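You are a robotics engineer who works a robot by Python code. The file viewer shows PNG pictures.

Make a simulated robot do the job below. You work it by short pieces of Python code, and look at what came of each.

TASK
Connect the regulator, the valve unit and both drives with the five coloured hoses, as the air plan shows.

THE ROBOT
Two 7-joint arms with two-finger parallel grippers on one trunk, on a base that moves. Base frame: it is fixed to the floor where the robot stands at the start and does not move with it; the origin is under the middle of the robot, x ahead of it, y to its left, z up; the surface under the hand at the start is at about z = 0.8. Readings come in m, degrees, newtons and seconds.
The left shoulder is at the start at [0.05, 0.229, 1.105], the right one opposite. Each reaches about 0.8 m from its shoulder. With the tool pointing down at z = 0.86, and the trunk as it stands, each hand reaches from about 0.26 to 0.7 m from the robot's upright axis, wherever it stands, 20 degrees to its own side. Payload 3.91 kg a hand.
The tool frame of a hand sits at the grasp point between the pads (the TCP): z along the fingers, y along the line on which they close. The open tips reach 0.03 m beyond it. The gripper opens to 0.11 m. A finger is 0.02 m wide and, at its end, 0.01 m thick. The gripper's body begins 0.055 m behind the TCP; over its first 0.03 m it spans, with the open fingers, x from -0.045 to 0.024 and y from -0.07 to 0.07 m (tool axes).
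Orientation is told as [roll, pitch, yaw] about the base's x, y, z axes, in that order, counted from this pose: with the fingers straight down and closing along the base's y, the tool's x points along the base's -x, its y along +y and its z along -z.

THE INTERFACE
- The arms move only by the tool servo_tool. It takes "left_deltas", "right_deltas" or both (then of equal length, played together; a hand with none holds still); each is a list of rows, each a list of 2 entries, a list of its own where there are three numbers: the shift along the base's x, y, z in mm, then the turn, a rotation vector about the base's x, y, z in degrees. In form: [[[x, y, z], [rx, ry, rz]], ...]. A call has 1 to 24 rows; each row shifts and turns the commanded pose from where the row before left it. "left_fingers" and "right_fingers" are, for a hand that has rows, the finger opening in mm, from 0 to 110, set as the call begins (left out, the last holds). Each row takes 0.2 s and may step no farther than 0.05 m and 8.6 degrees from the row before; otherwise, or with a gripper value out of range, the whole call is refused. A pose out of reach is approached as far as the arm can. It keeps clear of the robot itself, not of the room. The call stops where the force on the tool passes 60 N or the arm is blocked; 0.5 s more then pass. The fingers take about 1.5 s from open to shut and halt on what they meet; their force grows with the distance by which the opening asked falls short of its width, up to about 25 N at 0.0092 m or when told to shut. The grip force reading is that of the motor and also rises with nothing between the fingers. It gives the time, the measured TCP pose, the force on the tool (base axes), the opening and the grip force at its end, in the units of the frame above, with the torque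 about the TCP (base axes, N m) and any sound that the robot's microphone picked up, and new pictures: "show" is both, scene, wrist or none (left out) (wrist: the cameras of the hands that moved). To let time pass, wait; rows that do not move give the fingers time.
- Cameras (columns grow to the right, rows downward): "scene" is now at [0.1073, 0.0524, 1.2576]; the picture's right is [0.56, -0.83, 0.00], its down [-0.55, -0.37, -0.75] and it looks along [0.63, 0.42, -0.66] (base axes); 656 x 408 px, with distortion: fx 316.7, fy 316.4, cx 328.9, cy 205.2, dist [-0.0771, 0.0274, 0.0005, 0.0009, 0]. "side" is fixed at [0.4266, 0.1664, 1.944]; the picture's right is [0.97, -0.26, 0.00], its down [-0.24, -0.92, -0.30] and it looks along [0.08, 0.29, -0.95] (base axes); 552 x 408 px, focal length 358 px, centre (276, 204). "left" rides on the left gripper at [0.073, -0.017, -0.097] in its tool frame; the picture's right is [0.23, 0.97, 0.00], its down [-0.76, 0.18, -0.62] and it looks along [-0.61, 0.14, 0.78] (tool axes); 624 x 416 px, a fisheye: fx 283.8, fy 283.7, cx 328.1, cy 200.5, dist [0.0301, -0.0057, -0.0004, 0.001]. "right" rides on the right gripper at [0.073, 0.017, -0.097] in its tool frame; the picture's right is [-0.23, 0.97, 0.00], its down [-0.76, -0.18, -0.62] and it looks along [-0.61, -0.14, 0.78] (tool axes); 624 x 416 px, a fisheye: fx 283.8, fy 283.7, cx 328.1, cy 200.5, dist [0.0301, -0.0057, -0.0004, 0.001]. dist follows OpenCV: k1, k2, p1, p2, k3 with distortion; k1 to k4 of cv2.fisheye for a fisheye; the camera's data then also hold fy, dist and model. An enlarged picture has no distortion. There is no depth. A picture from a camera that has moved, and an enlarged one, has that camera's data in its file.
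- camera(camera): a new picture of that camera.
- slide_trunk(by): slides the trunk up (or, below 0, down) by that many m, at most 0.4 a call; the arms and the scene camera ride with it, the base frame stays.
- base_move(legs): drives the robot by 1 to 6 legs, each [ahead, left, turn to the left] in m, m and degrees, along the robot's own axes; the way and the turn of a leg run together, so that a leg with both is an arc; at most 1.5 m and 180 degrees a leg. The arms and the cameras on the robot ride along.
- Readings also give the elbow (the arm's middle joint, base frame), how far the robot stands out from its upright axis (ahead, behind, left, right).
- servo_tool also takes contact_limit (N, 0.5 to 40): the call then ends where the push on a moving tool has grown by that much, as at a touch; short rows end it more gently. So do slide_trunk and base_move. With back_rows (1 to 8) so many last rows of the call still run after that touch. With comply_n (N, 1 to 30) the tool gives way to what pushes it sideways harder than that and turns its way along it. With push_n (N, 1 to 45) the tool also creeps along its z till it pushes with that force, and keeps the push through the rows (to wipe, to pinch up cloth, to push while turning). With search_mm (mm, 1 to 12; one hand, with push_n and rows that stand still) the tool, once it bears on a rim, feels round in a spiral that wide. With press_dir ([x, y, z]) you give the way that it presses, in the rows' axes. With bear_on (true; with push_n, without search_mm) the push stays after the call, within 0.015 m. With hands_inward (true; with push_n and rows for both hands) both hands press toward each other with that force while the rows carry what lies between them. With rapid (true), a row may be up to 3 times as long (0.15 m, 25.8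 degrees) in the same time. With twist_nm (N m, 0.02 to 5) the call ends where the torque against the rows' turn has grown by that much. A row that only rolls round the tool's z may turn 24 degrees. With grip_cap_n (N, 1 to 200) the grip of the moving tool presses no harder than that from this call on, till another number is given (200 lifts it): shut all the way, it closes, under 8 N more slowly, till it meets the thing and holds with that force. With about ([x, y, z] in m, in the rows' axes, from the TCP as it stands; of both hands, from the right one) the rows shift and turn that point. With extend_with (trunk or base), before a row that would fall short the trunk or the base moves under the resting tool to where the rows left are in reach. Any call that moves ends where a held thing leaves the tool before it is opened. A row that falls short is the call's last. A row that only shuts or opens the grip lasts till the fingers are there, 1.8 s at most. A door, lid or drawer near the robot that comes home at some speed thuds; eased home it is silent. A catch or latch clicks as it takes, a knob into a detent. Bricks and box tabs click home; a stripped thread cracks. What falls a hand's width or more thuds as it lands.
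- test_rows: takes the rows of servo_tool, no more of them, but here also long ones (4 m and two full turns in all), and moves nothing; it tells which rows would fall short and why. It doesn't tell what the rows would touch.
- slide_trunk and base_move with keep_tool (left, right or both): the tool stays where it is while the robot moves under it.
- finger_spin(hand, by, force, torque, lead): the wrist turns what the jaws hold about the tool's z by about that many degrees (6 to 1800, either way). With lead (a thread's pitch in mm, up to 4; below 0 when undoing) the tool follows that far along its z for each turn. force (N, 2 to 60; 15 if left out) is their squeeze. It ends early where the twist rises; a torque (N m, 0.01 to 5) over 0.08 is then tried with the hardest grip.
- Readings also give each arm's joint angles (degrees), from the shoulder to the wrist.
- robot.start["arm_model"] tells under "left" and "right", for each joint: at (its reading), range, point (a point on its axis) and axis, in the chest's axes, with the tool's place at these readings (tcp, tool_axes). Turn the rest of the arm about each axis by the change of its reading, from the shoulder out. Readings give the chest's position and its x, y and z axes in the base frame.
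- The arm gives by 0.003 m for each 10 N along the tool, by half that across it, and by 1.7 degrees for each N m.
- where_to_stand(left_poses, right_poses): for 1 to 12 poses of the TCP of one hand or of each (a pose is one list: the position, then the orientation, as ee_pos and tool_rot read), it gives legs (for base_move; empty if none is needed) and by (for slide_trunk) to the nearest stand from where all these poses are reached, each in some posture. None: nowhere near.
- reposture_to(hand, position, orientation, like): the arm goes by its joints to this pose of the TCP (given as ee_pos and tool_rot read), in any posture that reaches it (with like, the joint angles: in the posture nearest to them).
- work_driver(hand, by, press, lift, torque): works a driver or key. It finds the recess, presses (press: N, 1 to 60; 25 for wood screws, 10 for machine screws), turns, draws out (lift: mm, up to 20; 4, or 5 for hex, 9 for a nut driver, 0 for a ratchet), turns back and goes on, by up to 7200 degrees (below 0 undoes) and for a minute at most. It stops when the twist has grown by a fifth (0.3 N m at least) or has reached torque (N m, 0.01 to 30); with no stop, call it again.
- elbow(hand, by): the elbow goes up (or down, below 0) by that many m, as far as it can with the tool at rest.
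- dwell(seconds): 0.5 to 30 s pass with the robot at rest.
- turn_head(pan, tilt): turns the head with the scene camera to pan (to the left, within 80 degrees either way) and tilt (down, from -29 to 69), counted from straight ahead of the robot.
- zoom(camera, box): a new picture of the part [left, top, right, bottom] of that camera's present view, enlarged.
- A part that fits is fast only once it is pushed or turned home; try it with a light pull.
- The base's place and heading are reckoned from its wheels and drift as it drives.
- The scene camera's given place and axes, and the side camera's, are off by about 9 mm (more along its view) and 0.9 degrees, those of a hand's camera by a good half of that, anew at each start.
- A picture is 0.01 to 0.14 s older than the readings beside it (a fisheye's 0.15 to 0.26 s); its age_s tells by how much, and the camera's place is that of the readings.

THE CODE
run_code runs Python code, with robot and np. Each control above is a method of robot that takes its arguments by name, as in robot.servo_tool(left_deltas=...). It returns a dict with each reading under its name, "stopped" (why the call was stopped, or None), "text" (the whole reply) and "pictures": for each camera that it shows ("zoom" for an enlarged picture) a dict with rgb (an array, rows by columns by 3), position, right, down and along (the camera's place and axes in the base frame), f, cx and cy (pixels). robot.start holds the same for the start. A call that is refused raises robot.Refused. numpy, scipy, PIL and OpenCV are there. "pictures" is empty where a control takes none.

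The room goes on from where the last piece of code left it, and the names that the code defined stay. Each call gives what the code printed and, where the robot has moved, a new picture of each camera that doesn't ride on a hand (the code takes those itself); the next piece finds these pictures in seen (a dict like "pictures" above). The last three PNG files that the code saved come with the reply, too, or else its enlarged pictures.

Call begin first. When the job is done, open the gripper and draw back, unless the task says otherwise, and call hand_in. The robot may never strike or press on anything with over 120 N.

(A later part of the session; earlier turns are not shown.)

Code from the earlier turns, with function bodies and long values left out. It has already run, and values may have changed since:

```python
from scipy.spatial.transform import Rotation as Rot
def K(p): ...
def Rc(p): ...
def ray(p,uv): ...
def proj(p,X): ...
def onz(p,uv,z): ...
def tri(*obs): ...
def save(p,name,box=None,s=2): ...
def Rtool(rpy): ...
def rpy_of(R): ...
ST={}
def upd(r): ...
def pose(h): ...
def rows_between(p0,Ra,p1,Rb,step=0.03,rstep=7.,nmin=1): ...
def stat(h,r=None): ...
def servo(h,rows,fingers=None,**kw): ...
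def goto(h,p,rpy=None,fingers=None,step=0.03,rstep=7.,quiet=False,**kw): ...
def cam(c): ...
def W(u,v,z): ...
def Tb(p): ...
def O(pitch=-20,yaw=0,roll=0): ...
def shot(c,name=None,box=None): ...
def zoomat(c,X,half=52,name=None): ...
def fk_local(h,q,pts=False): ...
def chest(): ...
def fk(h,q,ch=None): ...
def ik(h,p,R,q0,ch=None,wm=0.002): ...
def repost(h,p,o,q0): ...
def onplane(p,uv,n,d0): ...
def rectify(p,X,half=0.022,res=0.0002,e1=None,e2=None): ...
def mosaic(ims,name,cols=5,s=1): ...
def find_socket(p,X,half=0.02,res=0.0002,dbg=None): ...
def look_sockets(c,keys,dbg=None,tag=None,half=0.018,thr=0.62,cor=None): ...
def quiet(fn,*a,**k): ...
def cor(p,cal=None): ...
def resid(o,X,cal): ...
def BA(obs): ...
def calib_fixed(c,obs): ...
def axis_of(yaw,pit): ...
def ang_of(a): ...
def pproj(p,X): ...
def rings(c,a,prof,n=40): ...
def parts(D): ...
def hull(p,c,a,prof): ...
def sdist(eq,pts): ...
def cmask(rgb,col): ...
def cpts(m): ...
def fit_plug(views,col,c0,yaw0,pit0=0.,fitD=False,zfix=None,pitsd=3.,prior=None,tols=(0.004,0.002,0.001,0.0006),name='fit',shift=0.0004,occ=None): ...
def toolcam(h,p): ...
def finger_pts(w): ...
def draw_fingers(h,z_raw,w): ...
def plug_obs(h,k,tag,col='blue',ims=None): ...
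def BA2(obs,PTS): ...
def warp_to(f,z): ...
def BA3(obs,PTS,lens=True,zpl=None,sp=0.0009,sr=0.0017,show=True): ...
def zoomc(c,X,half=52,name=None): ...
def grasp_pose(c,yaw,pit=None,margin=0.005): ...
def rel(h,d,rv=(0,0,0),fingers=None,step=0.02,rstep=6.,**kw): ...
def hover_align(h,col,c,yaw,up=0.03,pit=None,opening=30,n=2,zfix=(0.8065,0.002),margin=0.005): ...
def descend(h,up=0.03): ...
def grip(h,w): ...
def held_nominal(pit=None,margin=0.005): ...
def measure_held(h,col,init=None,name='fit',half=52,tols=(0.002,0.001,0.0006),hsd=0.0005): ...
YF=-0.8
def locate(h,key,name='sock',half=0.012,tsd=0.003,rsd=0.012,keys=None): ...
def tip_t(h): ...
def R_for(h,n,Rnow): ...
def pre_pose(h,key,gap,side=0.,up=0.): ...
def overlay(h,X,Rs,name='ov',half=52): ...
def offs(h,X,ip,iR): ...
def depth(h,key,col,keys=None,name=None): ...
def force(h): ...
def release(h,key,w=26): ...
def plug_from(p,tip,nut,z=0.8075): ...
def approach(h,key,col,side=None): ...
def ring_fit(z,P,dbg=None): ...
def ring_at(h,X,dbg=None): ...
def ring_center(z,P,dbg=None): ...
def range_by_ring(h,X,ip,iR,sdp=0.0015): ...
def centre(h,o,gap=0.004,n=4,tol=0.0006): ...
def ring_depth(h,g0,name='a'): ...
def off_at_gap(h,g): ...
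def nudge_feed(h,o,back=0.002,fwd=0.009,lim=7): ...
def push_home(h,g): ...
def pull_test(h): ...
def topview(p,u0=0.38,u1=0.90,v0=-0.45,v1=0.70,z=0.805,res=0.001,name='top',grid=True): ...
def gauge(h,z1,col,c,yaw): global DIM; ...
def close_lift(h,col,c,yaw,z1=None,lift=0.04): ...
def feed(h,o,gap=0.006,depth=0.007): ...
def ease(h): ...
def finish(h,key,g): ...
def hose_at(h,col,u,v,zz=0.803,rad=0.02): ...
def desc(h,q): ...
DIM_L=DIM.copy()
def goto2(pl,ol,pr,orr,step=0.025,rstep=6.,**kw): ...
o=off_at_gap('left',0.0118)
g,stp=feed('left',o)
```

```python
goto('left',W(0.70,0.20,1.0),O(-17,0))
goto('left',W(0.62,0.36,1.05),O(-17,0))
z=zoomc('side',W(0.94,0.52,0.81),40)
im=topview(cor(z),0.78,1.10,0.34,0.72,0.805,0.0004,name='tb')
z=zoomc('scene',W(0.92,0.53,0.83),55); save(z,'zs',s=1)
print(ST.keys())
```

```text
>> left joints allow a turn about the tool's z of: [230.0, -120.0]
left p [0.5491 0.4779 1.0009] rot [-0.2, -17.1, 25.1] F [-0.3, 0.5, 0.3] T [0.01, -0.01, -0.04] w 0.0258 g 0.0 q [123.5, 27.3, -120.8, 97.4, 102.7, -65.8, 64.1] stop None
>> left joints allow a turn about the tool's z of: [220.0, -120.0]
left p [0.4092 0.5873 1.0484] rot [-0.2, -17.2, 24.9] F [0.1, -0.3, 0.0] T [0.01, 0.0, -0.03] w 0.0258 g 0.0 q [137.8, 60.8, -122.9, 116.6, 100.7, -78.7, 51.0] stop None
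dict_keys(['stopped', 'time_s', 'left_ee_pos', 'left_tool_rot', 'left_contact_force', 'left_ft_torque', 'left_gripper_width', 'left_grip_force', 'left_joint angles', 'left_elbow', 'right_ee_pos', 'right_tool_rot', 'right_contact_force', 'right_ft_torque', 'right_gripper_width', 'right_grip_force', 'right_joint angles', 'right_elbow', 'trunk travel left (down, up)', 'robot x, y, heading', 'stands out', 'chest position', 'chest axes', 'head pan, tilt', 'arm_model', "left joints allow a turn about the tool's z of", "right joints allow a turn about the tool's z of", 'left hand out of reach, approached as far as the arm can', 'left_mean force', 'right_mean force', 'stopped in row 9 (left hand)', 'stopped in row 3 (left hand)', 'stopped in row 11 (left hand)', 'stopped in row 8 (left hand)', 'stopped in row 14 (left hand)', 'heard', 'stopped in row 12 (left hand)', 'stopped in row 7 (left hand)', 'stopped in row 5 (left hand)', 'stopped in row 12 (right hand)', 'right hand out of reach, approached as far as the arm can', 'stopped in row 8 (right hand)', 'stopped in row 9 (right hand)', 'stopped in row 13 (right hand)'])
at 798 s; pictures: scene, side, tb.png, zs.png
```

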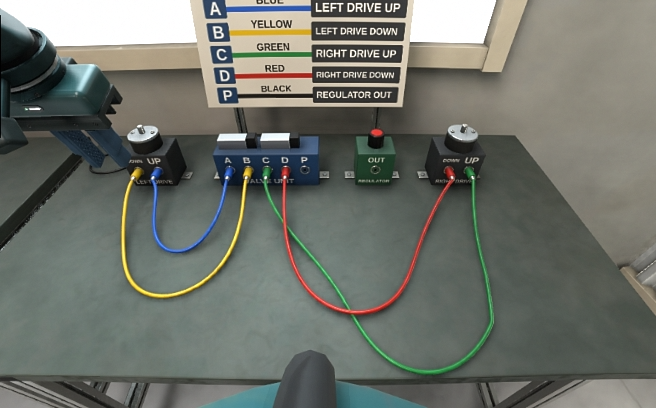

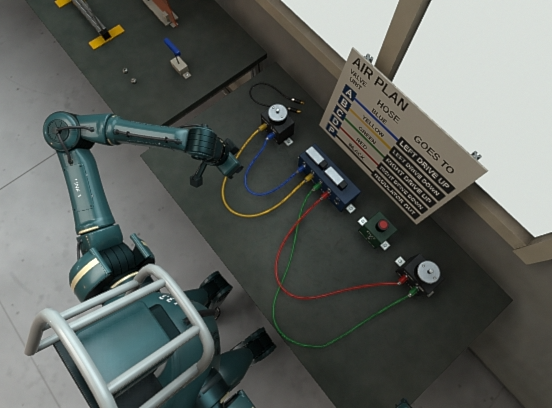

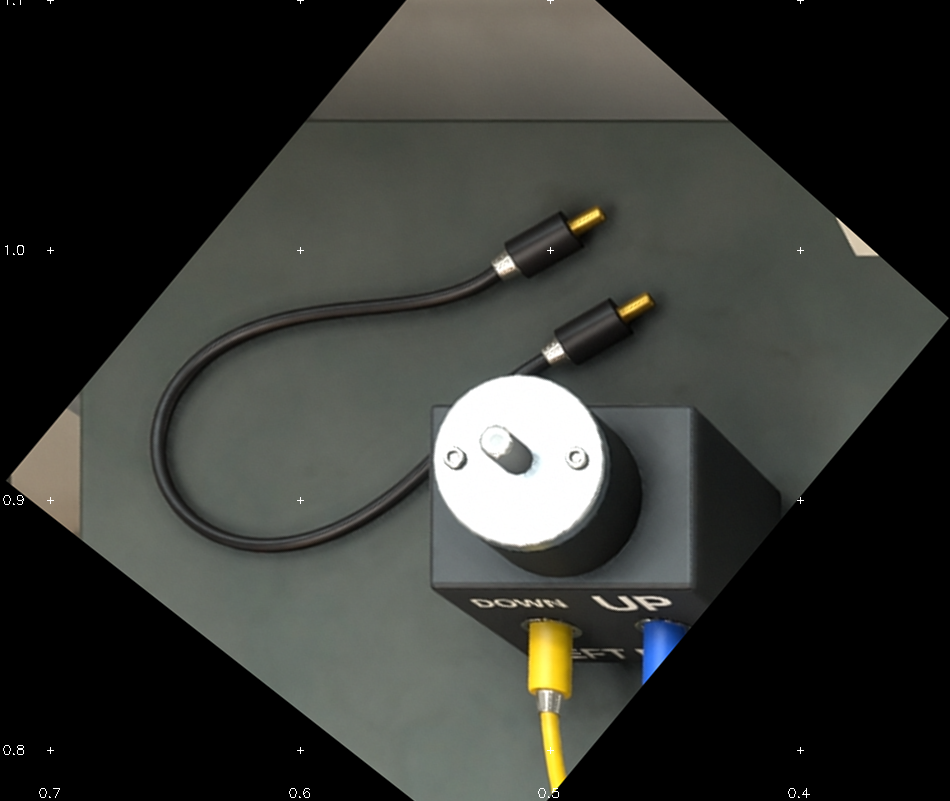

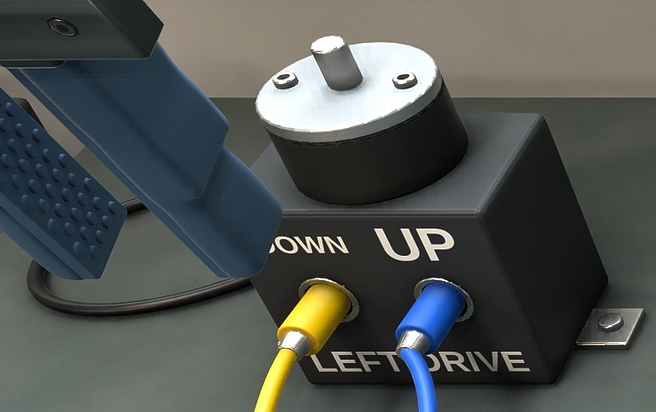

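```python
print(ST['robot x, y, heading'],ST['stands out'],ST['trunk travel left (down, up)'])
print(Tb(np.r_[ST['robot x, y, heading'][:2],0]))
def tr(h,p,o):
    p0,R0=pose(h); rv=Rot.from_matrix(Rtool(o)@R0.T).as_rotvec(degrees=True)
    t=robot.test_rows(**{h+'_deltas':[[list((p-p0)*1000),list(rv)]]})['text']; return t[:330]
for dv in (0.16,0.24,0.30):
    for pit in(-25,-35,-45):
        t=np.radians(-pit); a=axis_of(np.radians(25),0)
        p=W(0.905,0.653-dv,0.8)-a*0.03*np.sin(t)+np.array([0,0,0.03*np.cos(t)+0.01*np.sin(t)])
        print(dv,pit,tr('left',p,O(pit,25)))
```

```text
[0.1256, 0.1589, 24.5] [0.461, 0.295, 0.562, 0.597] [-0.327, 0.176]
[0.181  0.0909 0.    ]
0.16 -25 every row is in reach
0.16 -35 every row is in reach
0.16 -45 every row is in reach
0.24 -25 every row is in reach
0.24 -35 every row is in reach
0.24 -45 every row is in reach
0.3 -25 every row is in reach
0.3 -35 every row is in reach
0.3 -45 every row is in reach
at 798 s; pictures: scene, side
```

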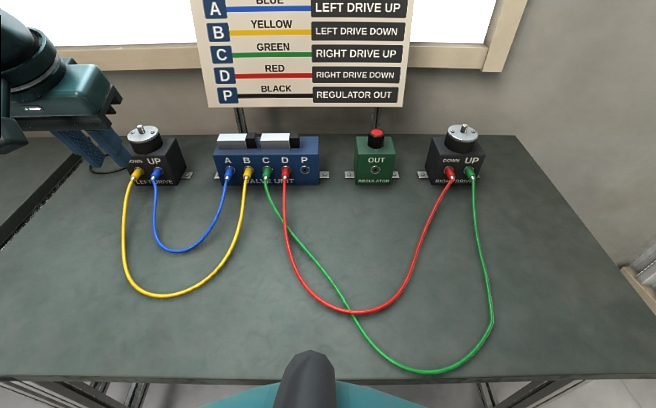

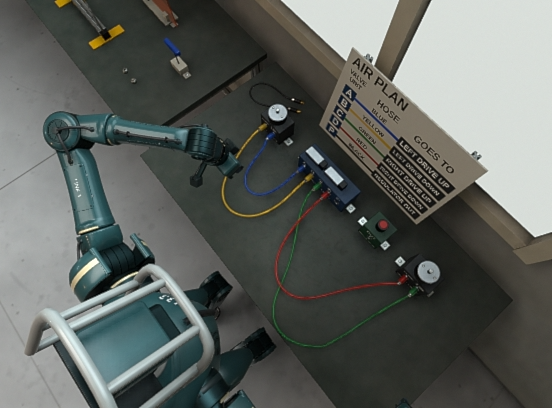

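```python
for dv in (0.0,0.08,0.16):
    for pit in(-15,-25,-35,-45):
        t=np.radians(-pit); a=axis_of(np.radians(25),0)
        p=W(0.905,0.653-dv,0.8)-a*0.03*np.sin(t)+np.array([0,0,0.03*np.cos(t)+0.01*np.sin(t)])
        print(dv,pit,tr('left',p,O(pit,25))[:110],'|',tr('left',p+W(0.0,-0.03,0.25),O(pit,25))[:110])
for yaw in(-90,-60,60,90):
    for pit in (-25,-35):
        print(yaw,pit,tr('left',W(0.60,-0.02,0.84),O(pit,yaw))[:200])
```

```text
0.0 -15 left hand would fall short: row 1 (row 1: the arm is stretched; short by 0.102 m and 6.0 degrees; no clear pos | left hand would fall short: row 1 (row 1: the arm is stretched; short by 0.095 m and 6.0 degrees; no clear pos
0.0 -25 left hand would fall short: row 1 (row 1: the arm is stretched; short by 0.068 m and 4.0 degrees; no clear pos | left hand would fall short: row 1 (row 1: the arm is stretched; short by 0.06 m and 4.0 degrees; no clear post
0.0 -35 left hand would fall short: row 1 (row 1: the arm is stretched; short by 0.033 m and 2.0 degrees; no clear pos | left hand would fall short: row 1 (row 1: the arm is stretched; short by 0.02 m and 2.0 degrees; no clear post
0.0 -45 every row is in reach | every row is in reach
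0.08 -15 left hand would fall short: row 1 (row 1: the arm is stretched; short by 0.066 m and 4.0 degrees; no clear pos | left hand would fall short: row 1 (row 1: the arm is stretched; short by 0.064 m and 5.0 degrees; no clear pos
0.08 -25 left hand would fall short: row 1 (row 1: the arm is stretched; short by 0.03 m and 2.0 degrees; no clear post | left hand would fall short: row 1 (row 1: the arm is stretched; short by 0.028 m and 2.0 degrees; no clear pos
0.08 -35 every row is in reach | every row is in reach
0.08 -45 every row is in reach | every row is in reach
0.16 -15 left hand would fall short: row 1 (row 1: the arm is stretched; short by 0.039 m and 3.0 degrees; no clear pos | left hand would fall short: row 1 (row 1: the arm is stretched; short by 0.042 m and 4.0 degrees; no clear pos
0.16 -25 every row is in reach | left hand would fall short: row 1 (row 1: the arm is stretched; short by 0.007 m and 1.0 degrees; the last pos
0.16 -35 every row is in reach | every row is in reach
0.16 -45 every row is in reach | every row is in reach
-90 -25 every row is in reach
-90 -35 every row is in reach
-60 -25 every row is in reach
-60 -35 every row is in reach
60 -25 every row is in reach
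60 -35 every row is in reach
90 -25 every row is in reach
90 -35 left hand would fall short: row 1 (row 1: joint 2, 6 at its end (1 is at the shoulder); short by 0.018 m and 4.0 degrees; no clear posture reaches the last pose from here; it does with the base 0.0 m
at 798 s; pictures: scene, side
```

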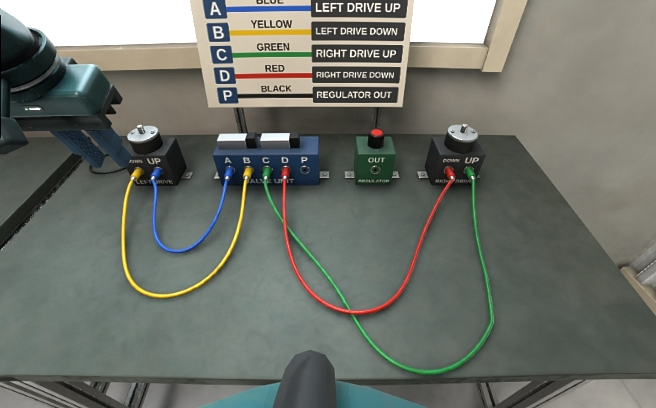

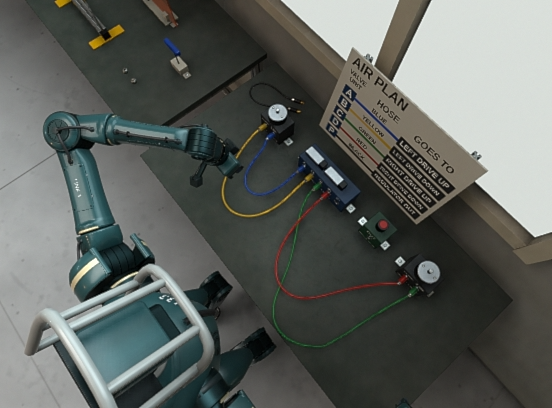

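```python
r=robot.base_move(legs=[[0,0.18,0]]); upd(r); print(r['stopped'],ST['robot x, y, heading'],Tb(np.r_[ST['robot x, y, heading'][:2],0]))
def hose_pose(u,v,yaw,pit):
    t=np.radians(-pit); a=axis_of(np.radians(yaw),0)
    low=W(u,v,0.8005)-a*0.002     # lowest (rear) corner of the finger tips
    p=low-a*(0.03*np.sin(t)-0.01*np.cos(t))+np.array([0,0,0.03*np.cos(t)+0.01*np.sin(t)])
    return p,O(pit,yaw)
p,o=hose_pose(0.905,0.653,25,-30); print(Tb(p),tr('left',p,o),tr('left',p+[0,0,0.25],o))
goto('left',W(0.80,0.61,0.98),o,fingers=30)
goto('left',p+[0,0,0.06],o,contact_limit=6)
z=zoomc('left',W(0.905,0.653,0.803),110); 
im=topview(z,0.85,0.97,0.58,0.72,z=0.803,res=0.00025,name='tv')
f=shot('left'); mosaic([f['rgb']],'lf')
```

```text
None [0.0501, 0.3231, 24.4] [0.182  0.2717 0.    ]
[0.8974 0.6495 0.8315] every row is in reach every row is in reach
>> left joints allow a turn about the tool's z of: [230.0, -110.0]
left p [0.4665 0.8935 0.9792] rot [-0.3, -29.7, 50.0] F [-0.3, -0.2, 0.2] T [-0.01, -0.01, -0.05] w 0.0294 g 0.0 q [116.3, 45.2, -124.4, 81.9, 83.7, -62.7, 63.8] stop None
>> left joints allow a turn about the tool's z of: [210.0, -130.0]
left p [0.5399 0.9665 0.8909] rot [0.3, -29.9, 49.8] F [-0.3, -0.1, 0.0] T [-0.03, 0.01, 0.02] w 0.0294 g 0.0 q [93.6, 28.6, -117.2, 38.4, 92.8, -52.8, 40.6] stop None
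at 808 s; pictures: scene, side, tv.png, lf.png
```

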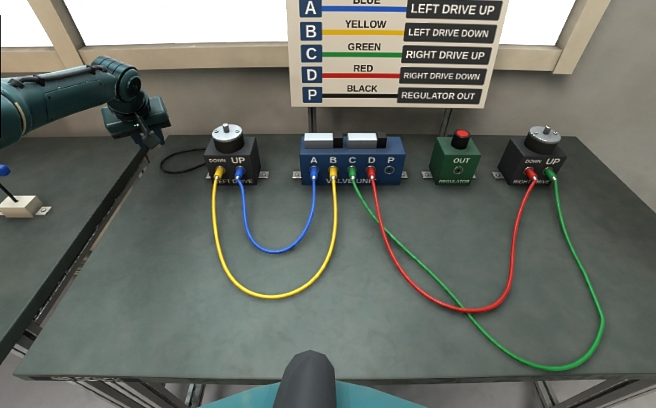

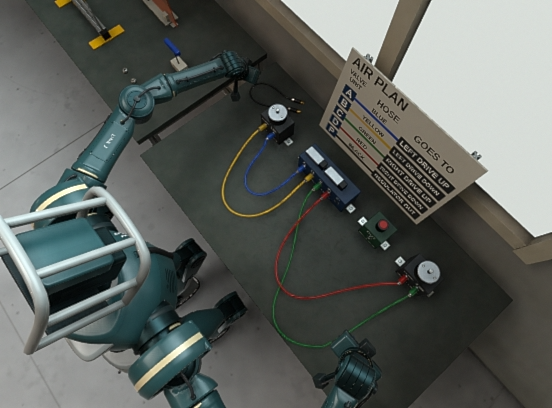

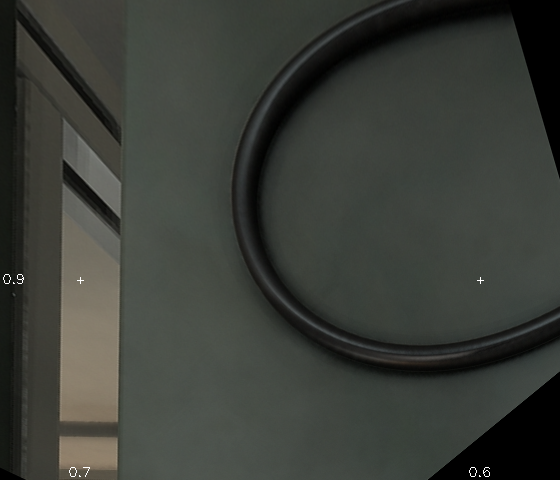

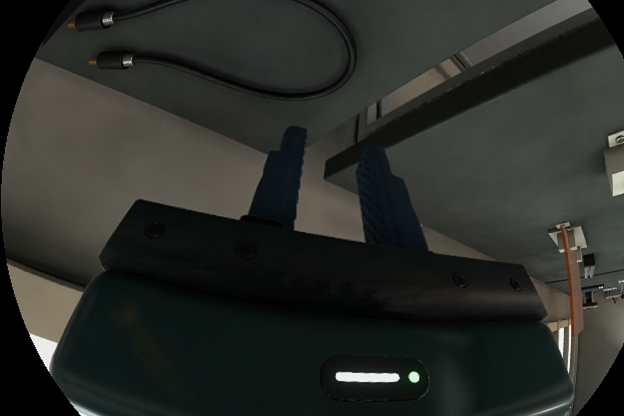

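```python
print('elbow',Tb(np.array(ST['left_elbow'])))
p,o=hose_pose(0.903,0.6565,22,-30)
goto('left',p+[0,0,0.012],o,step=0.012,contact_limit=5)
r=quiet(rel,'left',[0,0,-0.016],step=0.001,contact_limit=3); print(r['stopped'],ST['left_ee_pos'])
quiet(rel,'left',[0,0,0.001]); stat('left'); print('elbow',Tb(np.array(ST['left_elbow'])))
z0=zoomc('left',W(0.903,0.6565,0.803),70)
servo('left',[[[0,0,0],[0,0,0]]],0,grip_cap_n=10); stat('left')
z1=zoomc('left',W(0.903,0.6565,0.803),70); mosaic([z0['rgb'],z1['rgb']],'z01')
```

```text
elbow [0.5183 0.6285 1.1164]
>> left joints allow a turn about the tool's z of: [210.0, -130.0]
left p [0.5349 0.9721 0.8457] rot [0.1, -30.2, 47.2] F [0.2, 0.4, 0.3] T [0.01, -0.03, -0.01] w 0.0294 g 0.1 q [87.8, 28.6, -115.3, 36.0, 92.1, -47.4, 37.2] stop None
stopped in row 16 (left hand): the force on the tool changed by as much as was asked; the commanded pose now lies on the row's line, as far along as the tool got [0.535, 0.9725, 0.8308]
left p [0.5353 0.9708 0.8315] rot [0.1, -30.3, 47.2] F [-0.5, -0.8, 0.6] T [0.02, -0.01, -0.01] w 0.0294 g 0.0 q [86.1, 28.0, -114.8, 34.9, 91.6, -46.4, 37.2] stop None
elbow [0.5182 0.6223 1.0793]
>> left joints allow a turn about the tool's z of: [210.0, -130.0]
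left p [0.5352 0.9709 0.8317] rot [0.1, -30.3, 47.2] F [-0.1, 0.6, 0.6] T [0.0, -0.02, 0.02] w 0.0045 g 25.2 q [86.2, 28.0, -114.8, 34.9, 91.6, -46.4, 37.2] stop None
at 817 s; pictures: scene, side, z01.png
```

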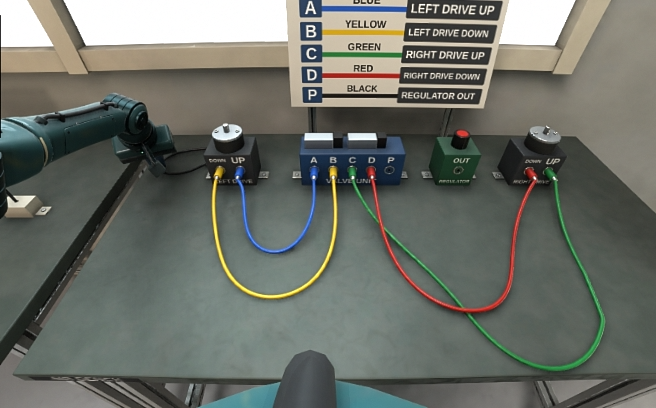

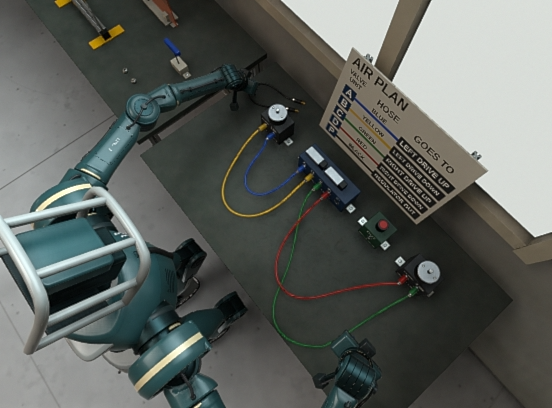

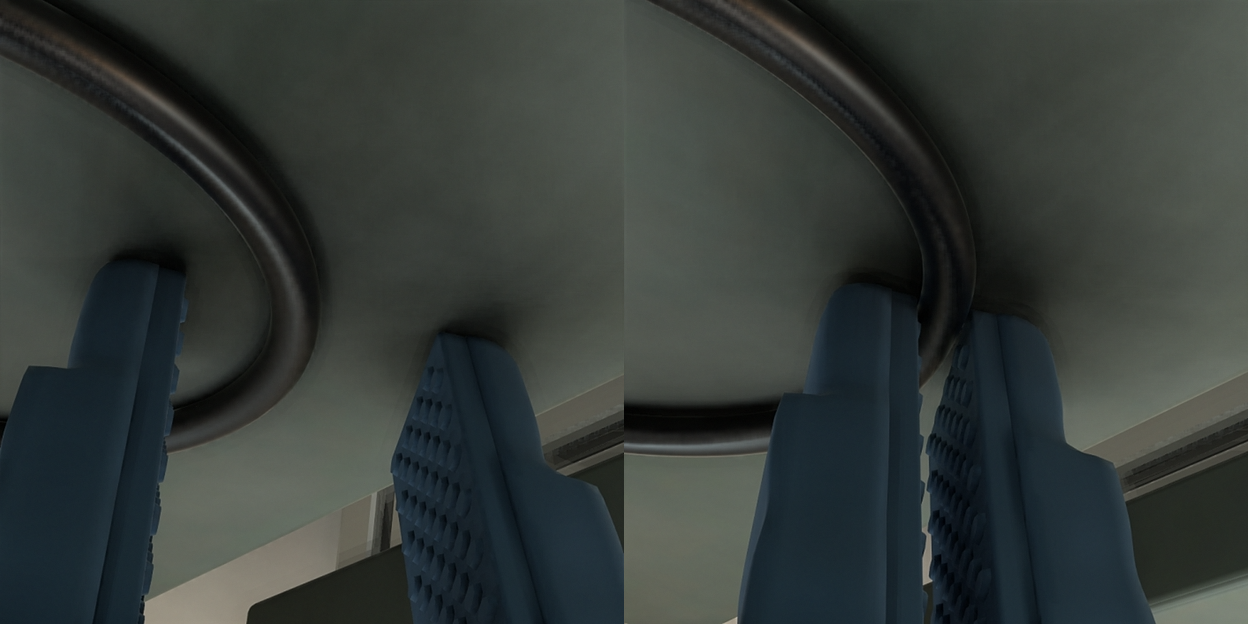

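```python
r=rel('left',W(0,-0.005,0.03),step=0.005); stat('left')
tp,tR=pose('left'); z0=zoomc('left',tp+tR@np.array([0.005,0,0.028]),70)
r=rel('left',W(0.005,-0.015,0.06),step=0.01); stat('left')
tp,tR=pose('left'); z1=zoomc('left',tp+tR@np.array([0.005,0,0.028]),70); mosaic([z0['rgb'],z1['rgb']],'z01')
z=zoomc('scene',W(0.92,0.6,0.86),70); save(z,'zs',s=1)
z=zoomc('side',W(0.92,0.58,0.86),45); save(z,'zd',s=1)
```

```text
>> left joints allow a turn about the tool's z of: [210.0, -130.0]
left p [0.537  0.9666 0.861 ] rot [0.1, -30.3, 47.2] F [0.6, -0.1, -0.1] T [0.03, 0.01, 0.0] w 0.0048 g 10.8 q [89.6, 29.4, -114.3, 38.4, 90.3, -49.4, 38.7] stop None
>> left joints allow a turn about the tool's z of: [210.0, -130.0]
left p [0.5477 0.9551 0.9221] rot [0.1, -30.2, 47.2] F [1.2, -0.2, 0.0] T [-0.01, 0.03, 0.02] w 0.0048 g 11.2 q [95.4, 29.3, -112.3, 40.9, 89.1, -56.1, 39.2] stop None
at 821 s; pictures: scene, side, z01.png, zs.png, zd.png
```

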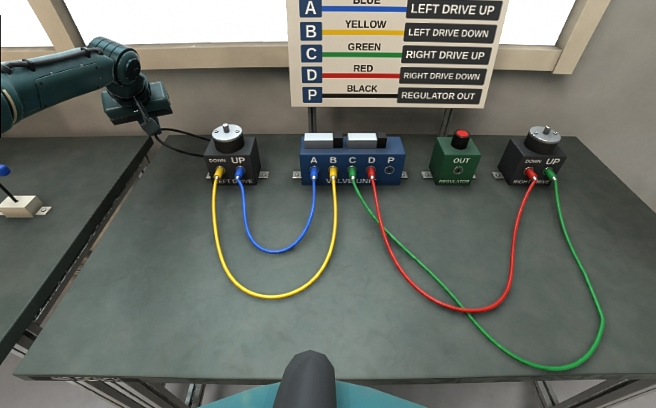

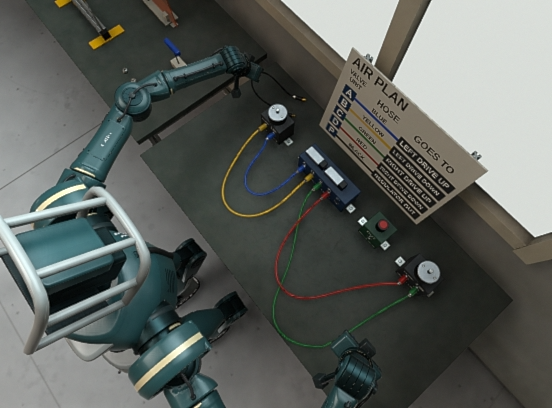

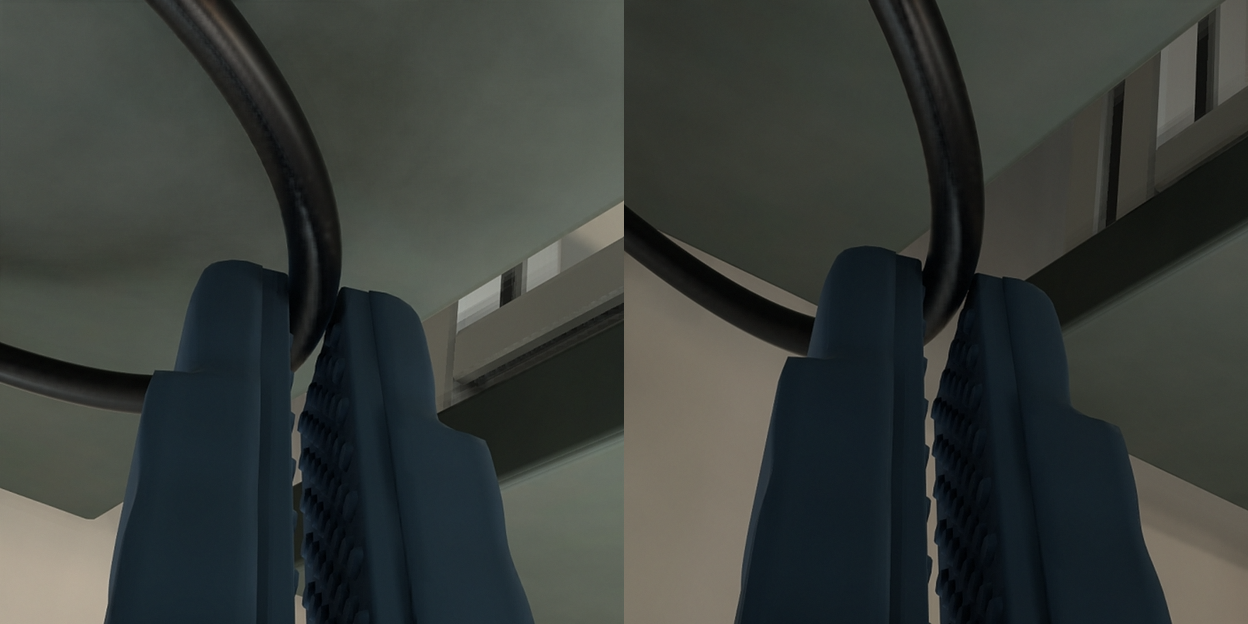

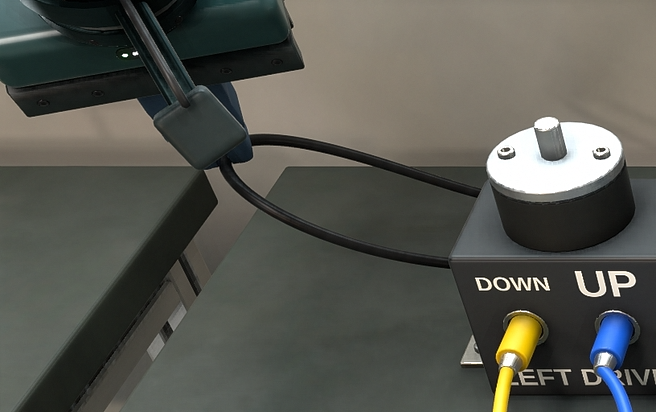

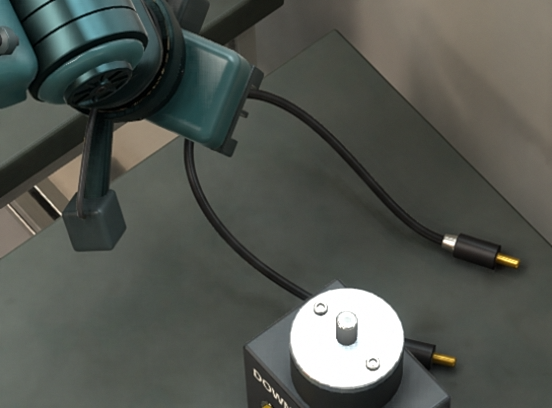

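```python
ims=[]
for k in range(2):
    r=rel('left',W(0.0,-0.005,0.06),step=0.008,contact_limit=4); stat('left')
    z=zoomc('scene',W(0.92,0.6,0.92),80); z2=zoomc('side',W(0.92,0.58,0.88),45); ims+= [z['rgb'][:408,:552],z2['rgb']]
    if r['stopped']: break
mosaic(ims,'lift',cols=2)
```

```text
>> left joints allow a turn about the tool's z of: [210.0, -130.0]
left p [0.5511 0.9512 0.9828] rot [0.2, -30.3, 47.1] F [0.0, 0.8, 0.8] T [0.03, -0.03, -0.02] w 0.0048 g 11.1 q [100.9, 28.7, -111.6, 40.6, 90.6, -61.9, 37.4] stop None
>> left joints allow a turn about the tool's z of: [200.0, -140.0]
left p [0.5537 0.945  1.0407] rot [0.2, -30.2, 47.1] F [0.5, 0.3, 1.2] T [0.01, -0.02, 0.03] w 0.0048 g 11.8 q [105.3, 26.6, -108.6, 36.7, 90.9, -68.4, 34.0] stop None
at 829 s; pictures: scene, side, lift.png
```

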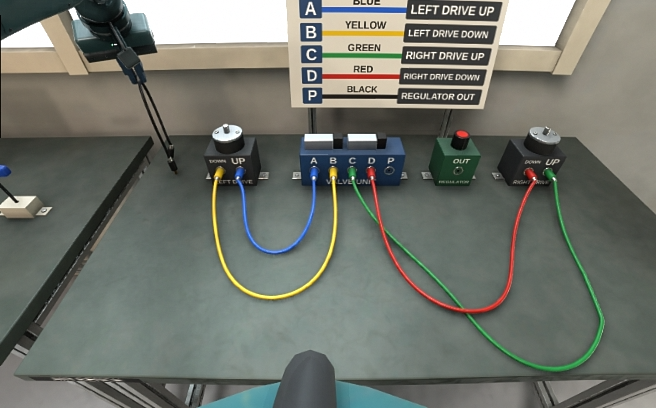

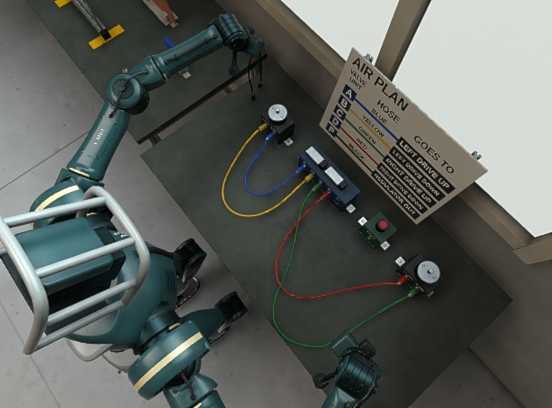

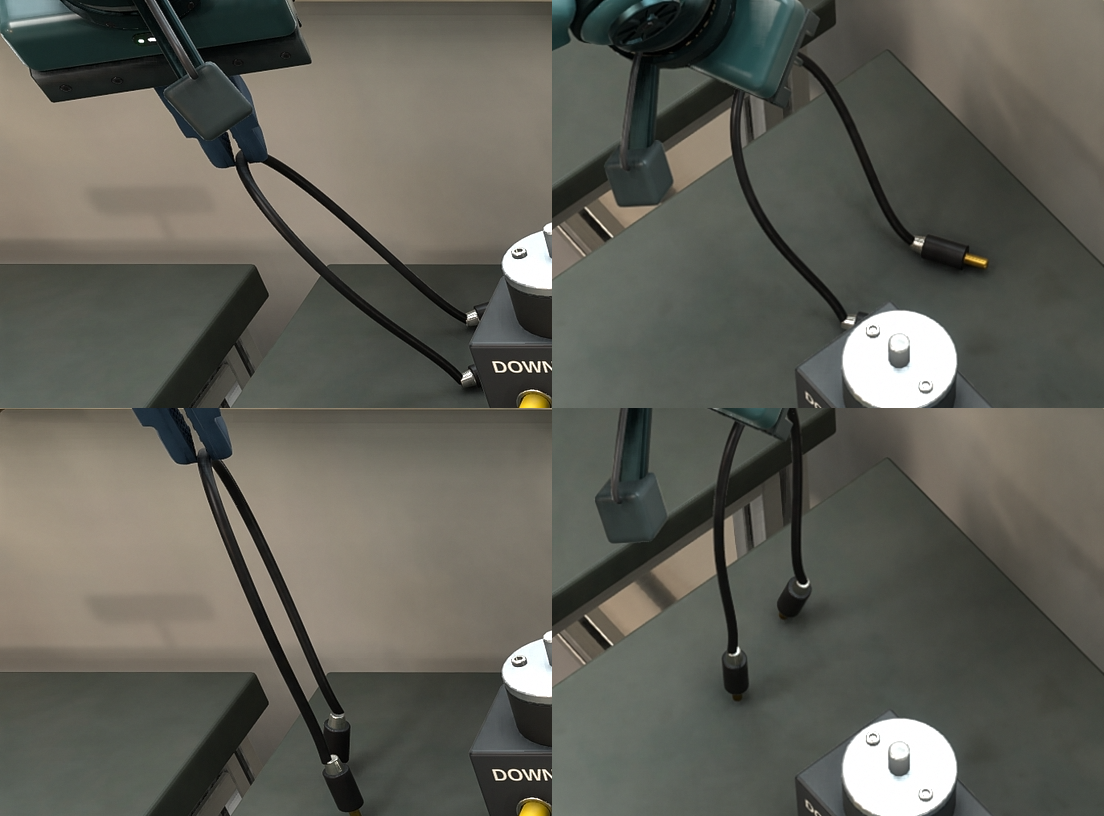

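```python
r=goto('left',W(0.86,0.61,1.09),None,step=0.01)
r=goto('left',W(0.66,0.58,1.09),O(-30,0),step=0.014,rstep=3)
r=goto('left',W(0.66,0.32,1.09),O(-30,-50),step=0.014,rstep=3)
tp,tR=pose('left'); z0=zoomc('left',tp+tR@np.array([0.005,0,0.028]),70); save(z0,'z0',s=1)
```

```text
>> left joints allow a turn about the tool's z of: [210.0, -130.0]
left p [0.5218 0.916  1.0912] rot [0.2, -30.3, 47.1] F [-1.0, -0.3, -0.5] T [0.0, 0.0, 0.03] w 0.0048 g 11.0 q [115.3, 33.6, -112.2, 54.3, 91.1, -73.3, 42.6] stop None
>> left joints allow a turn about the tool's z of: [210.0, -120.0]
left p [0.3519 0.807  1.0895] rot [-0.2, -30.3, 25.1] F [0.7, 0.3, -0.9] T [0.02, 0.02, 0.02] w 0.0048 g 11.0 q [132.9, 67.9, -112.3, 113.3, 89.9, -78.6, 45.1] stop None
>> left joints allow a turn about the tool's z of: [190.0, -180.0]
left p [0.4613 0.5684 1.0889] rot [-0.1, -29.7, -24.8] F [0.3, 0.2, -0.8] T [0.0, 0.0, 0.04] w 0.0048 g 10.9 q [121.0, 36.1, -101.4, 104.6, 106.4, -62.7, 19.3] stop None
at 844 s; pictures: scene, side, z0.png
```

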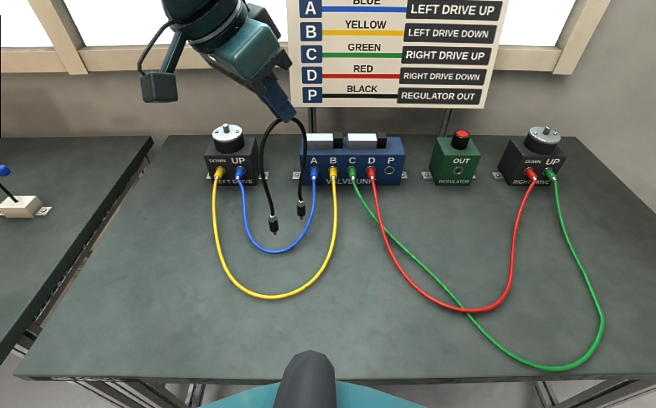

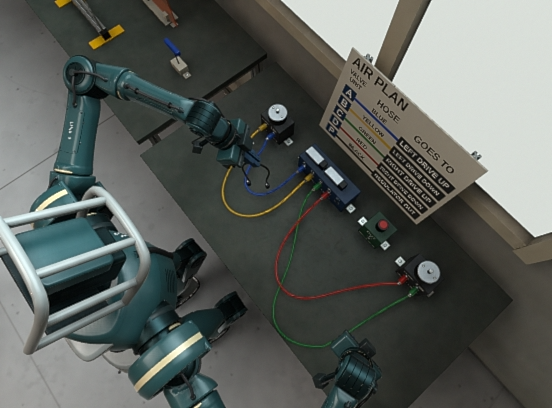

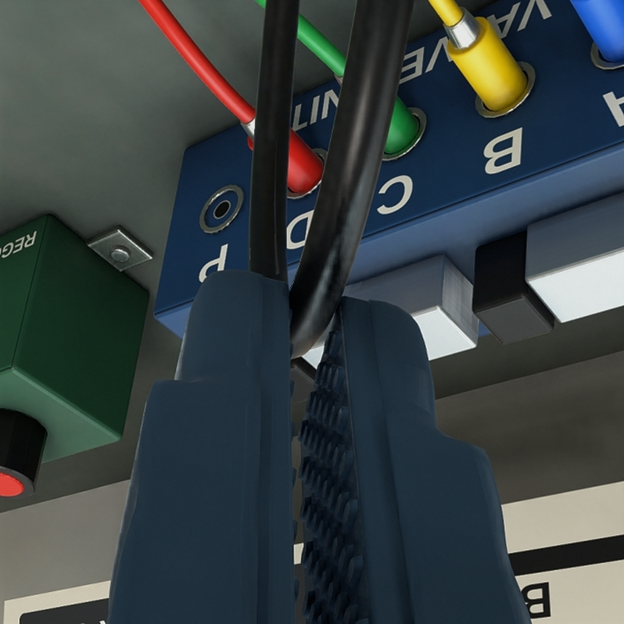

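```python
r=robot.base_move(legs=[[0,-0.20,0]]); upd(r); print(r['stopped'],ST['robot x, y, heading'],Tb(np.r_[ST['robot x, y, heading'][:2],0])); stat('left')
print(tr('left',W(0.76,-0.02,1.06),O(-30,-90)), tr('left',W(0.56,-0.02,0.84),O(-30,-90)))
topview(cor(shot('scene')),0.40,0.95,-0.35,0.40,0.805,0.0007)
```

```text
None [0.1342, 0.1336, 24.1] [0.1781 0.0644 0.    ]
left p [0.5444 0.3839 1.0891] rot [-0.2, -29.7, -24.9] F [0.3, 0.9, -1.1] T [-0.01, -0.02, 0.03] w 0.0048 g 11.0 q [120.9, 36.1, -101.4, 104.6, 106.4, -62.7, 19.3] stop None
every row is in reach every row is in reach
at 852 s; pictures: scene, side, top.png
```

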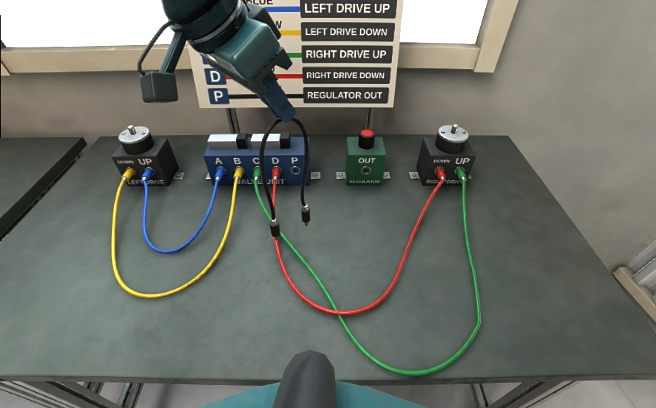

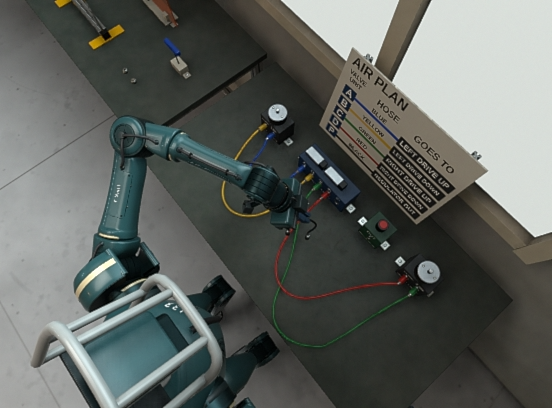

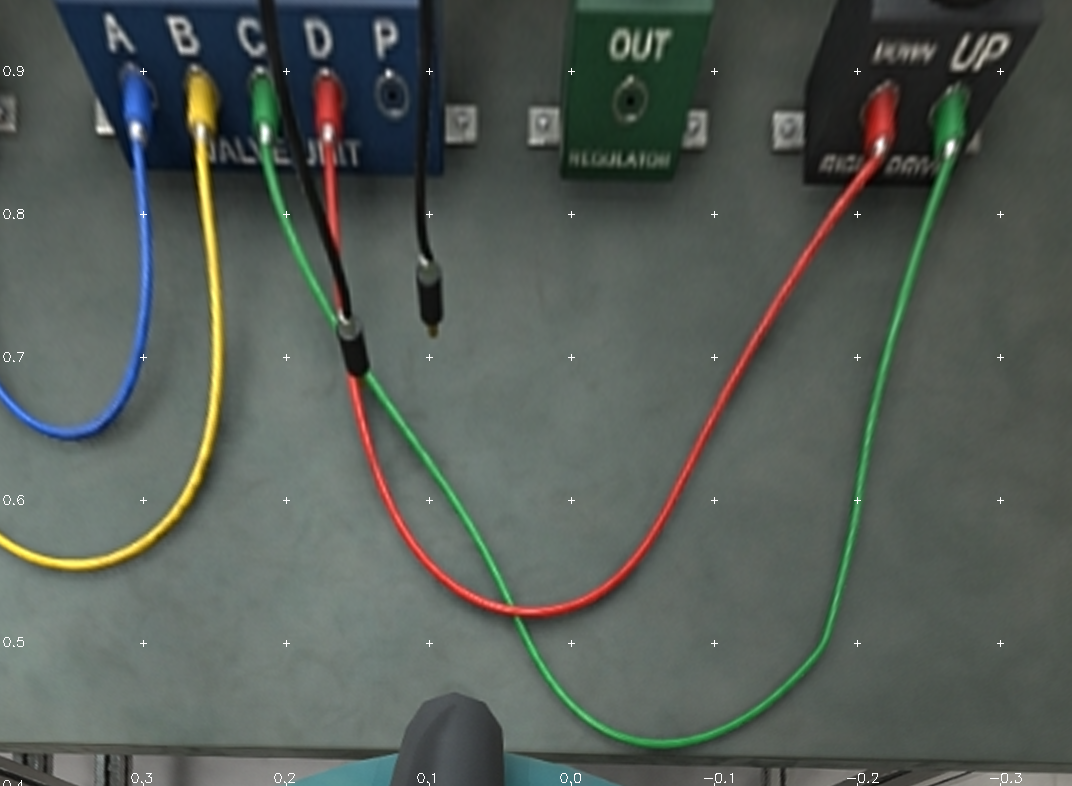

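```python
r=goto('left',W(0.72,0.02,1.085),O(-30,-90),step=0.012,rstep=3)
r=goto('left',W(0.775,0.012,1.06),O(-30,-90),step=0.008,rstep=3)
robot.dwell(seconds=1.0)
z=zoomc('scene',W(0.775,0.01,0.86),70); z2=zoomc('side',W(0.775,0.01,0.86),45); mosaic([z['rgb'][:408,:552],z2['rgb']],'lift',cols=2)
```

```text
>> left joints allow a turn about the tool's z of: [140.0, -220.0]
left p [0.6444 0.3217 1.084 ] rot [0.1, -30.3, -65.0] F [-0.1, 0.2, -1.1] T [-0.01, 0.02, -0.02] w 0.0048 g 11.1 q [105.8, 12.8, -89.6, 64.3, 120.2, -75.7, -37.1] stop None
>> left joints allow a turn about the tool's z of: [120.0, -230.0]
left p [0.6968 0.338  1.0605] rot [0.0, -29.8, -65.0] F [0.5, 0.3, 0.2] T [-0.01, 0.03, 0.03] w 0.0048 g 11.6 q [101.6, 2.4, -88.6, 41.3, 118.8, -80.3, -49.4] stop None
at 864 s; pictures: scene, side, lift.png
```

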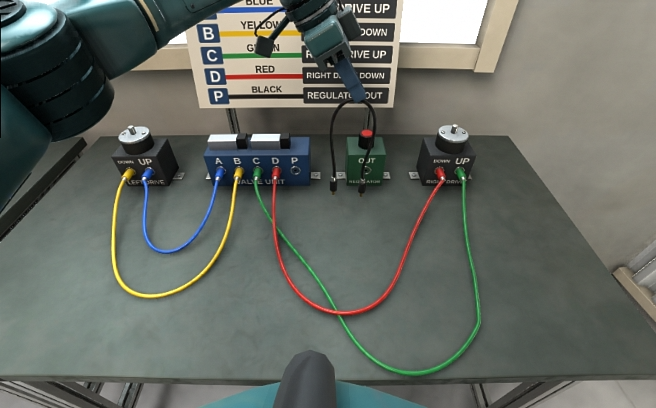

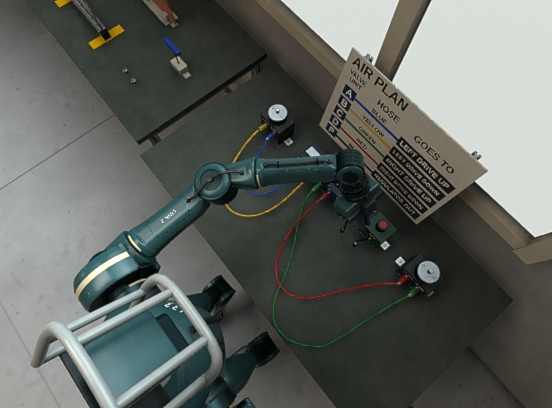

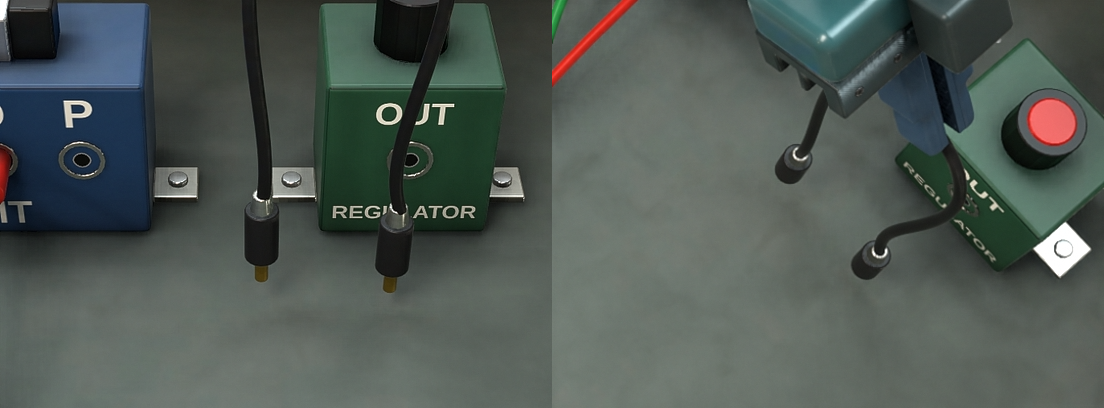

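```python
u0=0.785
pts=[(0,0.228),(0.015,0.207),(0.05,0.188),(0.10,0.158),(0.15,0.128)]
for du,zz in pts:
    r=goto('left',W(u0-du,0.012,0.83+zz),O(-30,-90),step=0.008,quiet=True)
stat('left')
z=zoomc('scene',W(0.72,0.01,0.83),80); z2=zoomc('side',W(0.72,0.01,0.83),45); mosaic([z['rgb'][:408,:552],z2['rgb']],'lift',cols=2)
```

```text
>> left joints allow a turn about the tool's z of: [120.0, -230.0]
>> left joints allow a turn about the tool's z of: [120.0, -230.0]
>> left joints allow a turn about the tool's z of: [130.0, -230.0]
>> left joints allow a turn about the tool's z of: [140.0, -230.0]
>> left joints allow a turn about the tool's z of: [150.0, -220.0]
left p [0.5695 0.2792 0.9564] rot [0.0, -29.7, -64.7] F [-0.2, 0.4, -0.3] T [0.0, -0.01, 0.0] w 0.0048 g 11.2 q [100.4, 21.3, -100.3, 94.7, 109.3, -54.6, -20.7] stop None
at 877 s; pictures: scene, side, lift.png
```

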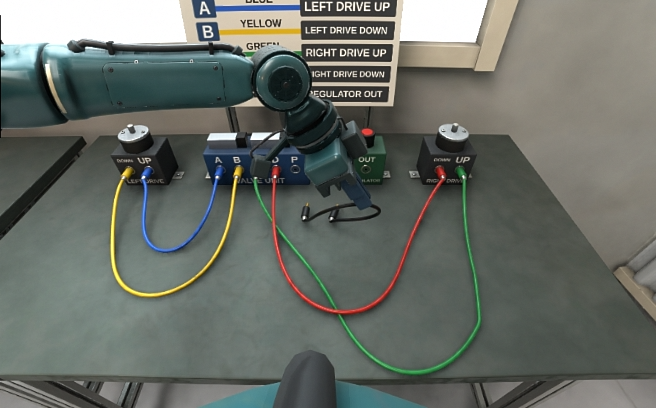

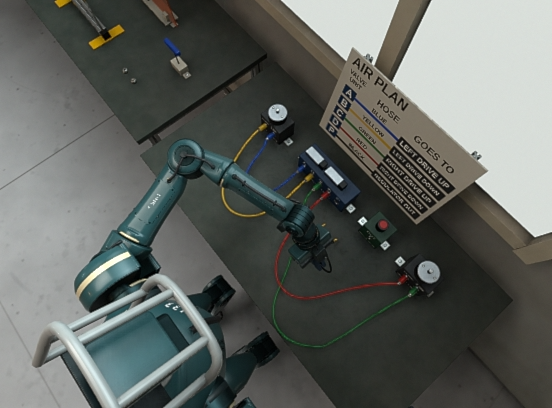

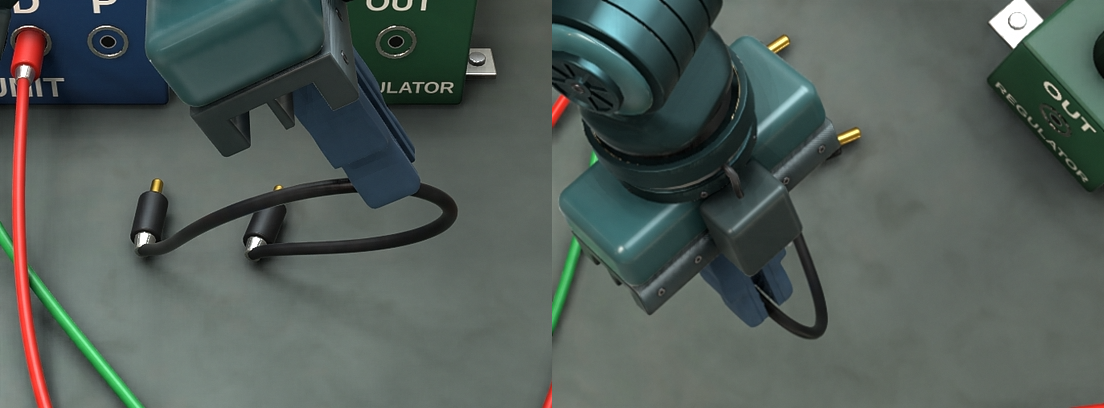

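```python
for du,zz in [(0.182,0.087),(0.198,0.035),(0.20,0.010)]:
    r=goto('left',W(u0-du,0.015,0.83+zz),O(-30,-90),step=0.008,quiet=True,contact_limit=5)
stat('left')
z=zoomc('scene',W(0.68,0.03,0.81),90); z2=zoomc('side',W(0.68,0.03,0.81),45); mosaic([z['rgb'][:408,:552],z2['rgb']],'lift',cols=2)
f=shot('left'); mosaic([f['rgb']],'lf')
```

```text
>> left joints allow a turn about the tool's z of: [150.0, -220.0]
>> left joints allow a turn about the tool's z of: [160.0, -230.0]
>> left joints allow a turn about the tool's z of: [160.0, -230.0]
left p [0.524  0.2612 0.8404] rot [-0.4, -29.7, -65.0] F [-1.0, 0.1, 0.2] T [0.01, -0.02, 0.0] w 0.0048 g 11.1 q [89.9, 21.5, -109.5, 102.4, 91.5, -41.6, -11.0] stop None
at 884 s; pictures: scene, side, lift.png, lf.png
```

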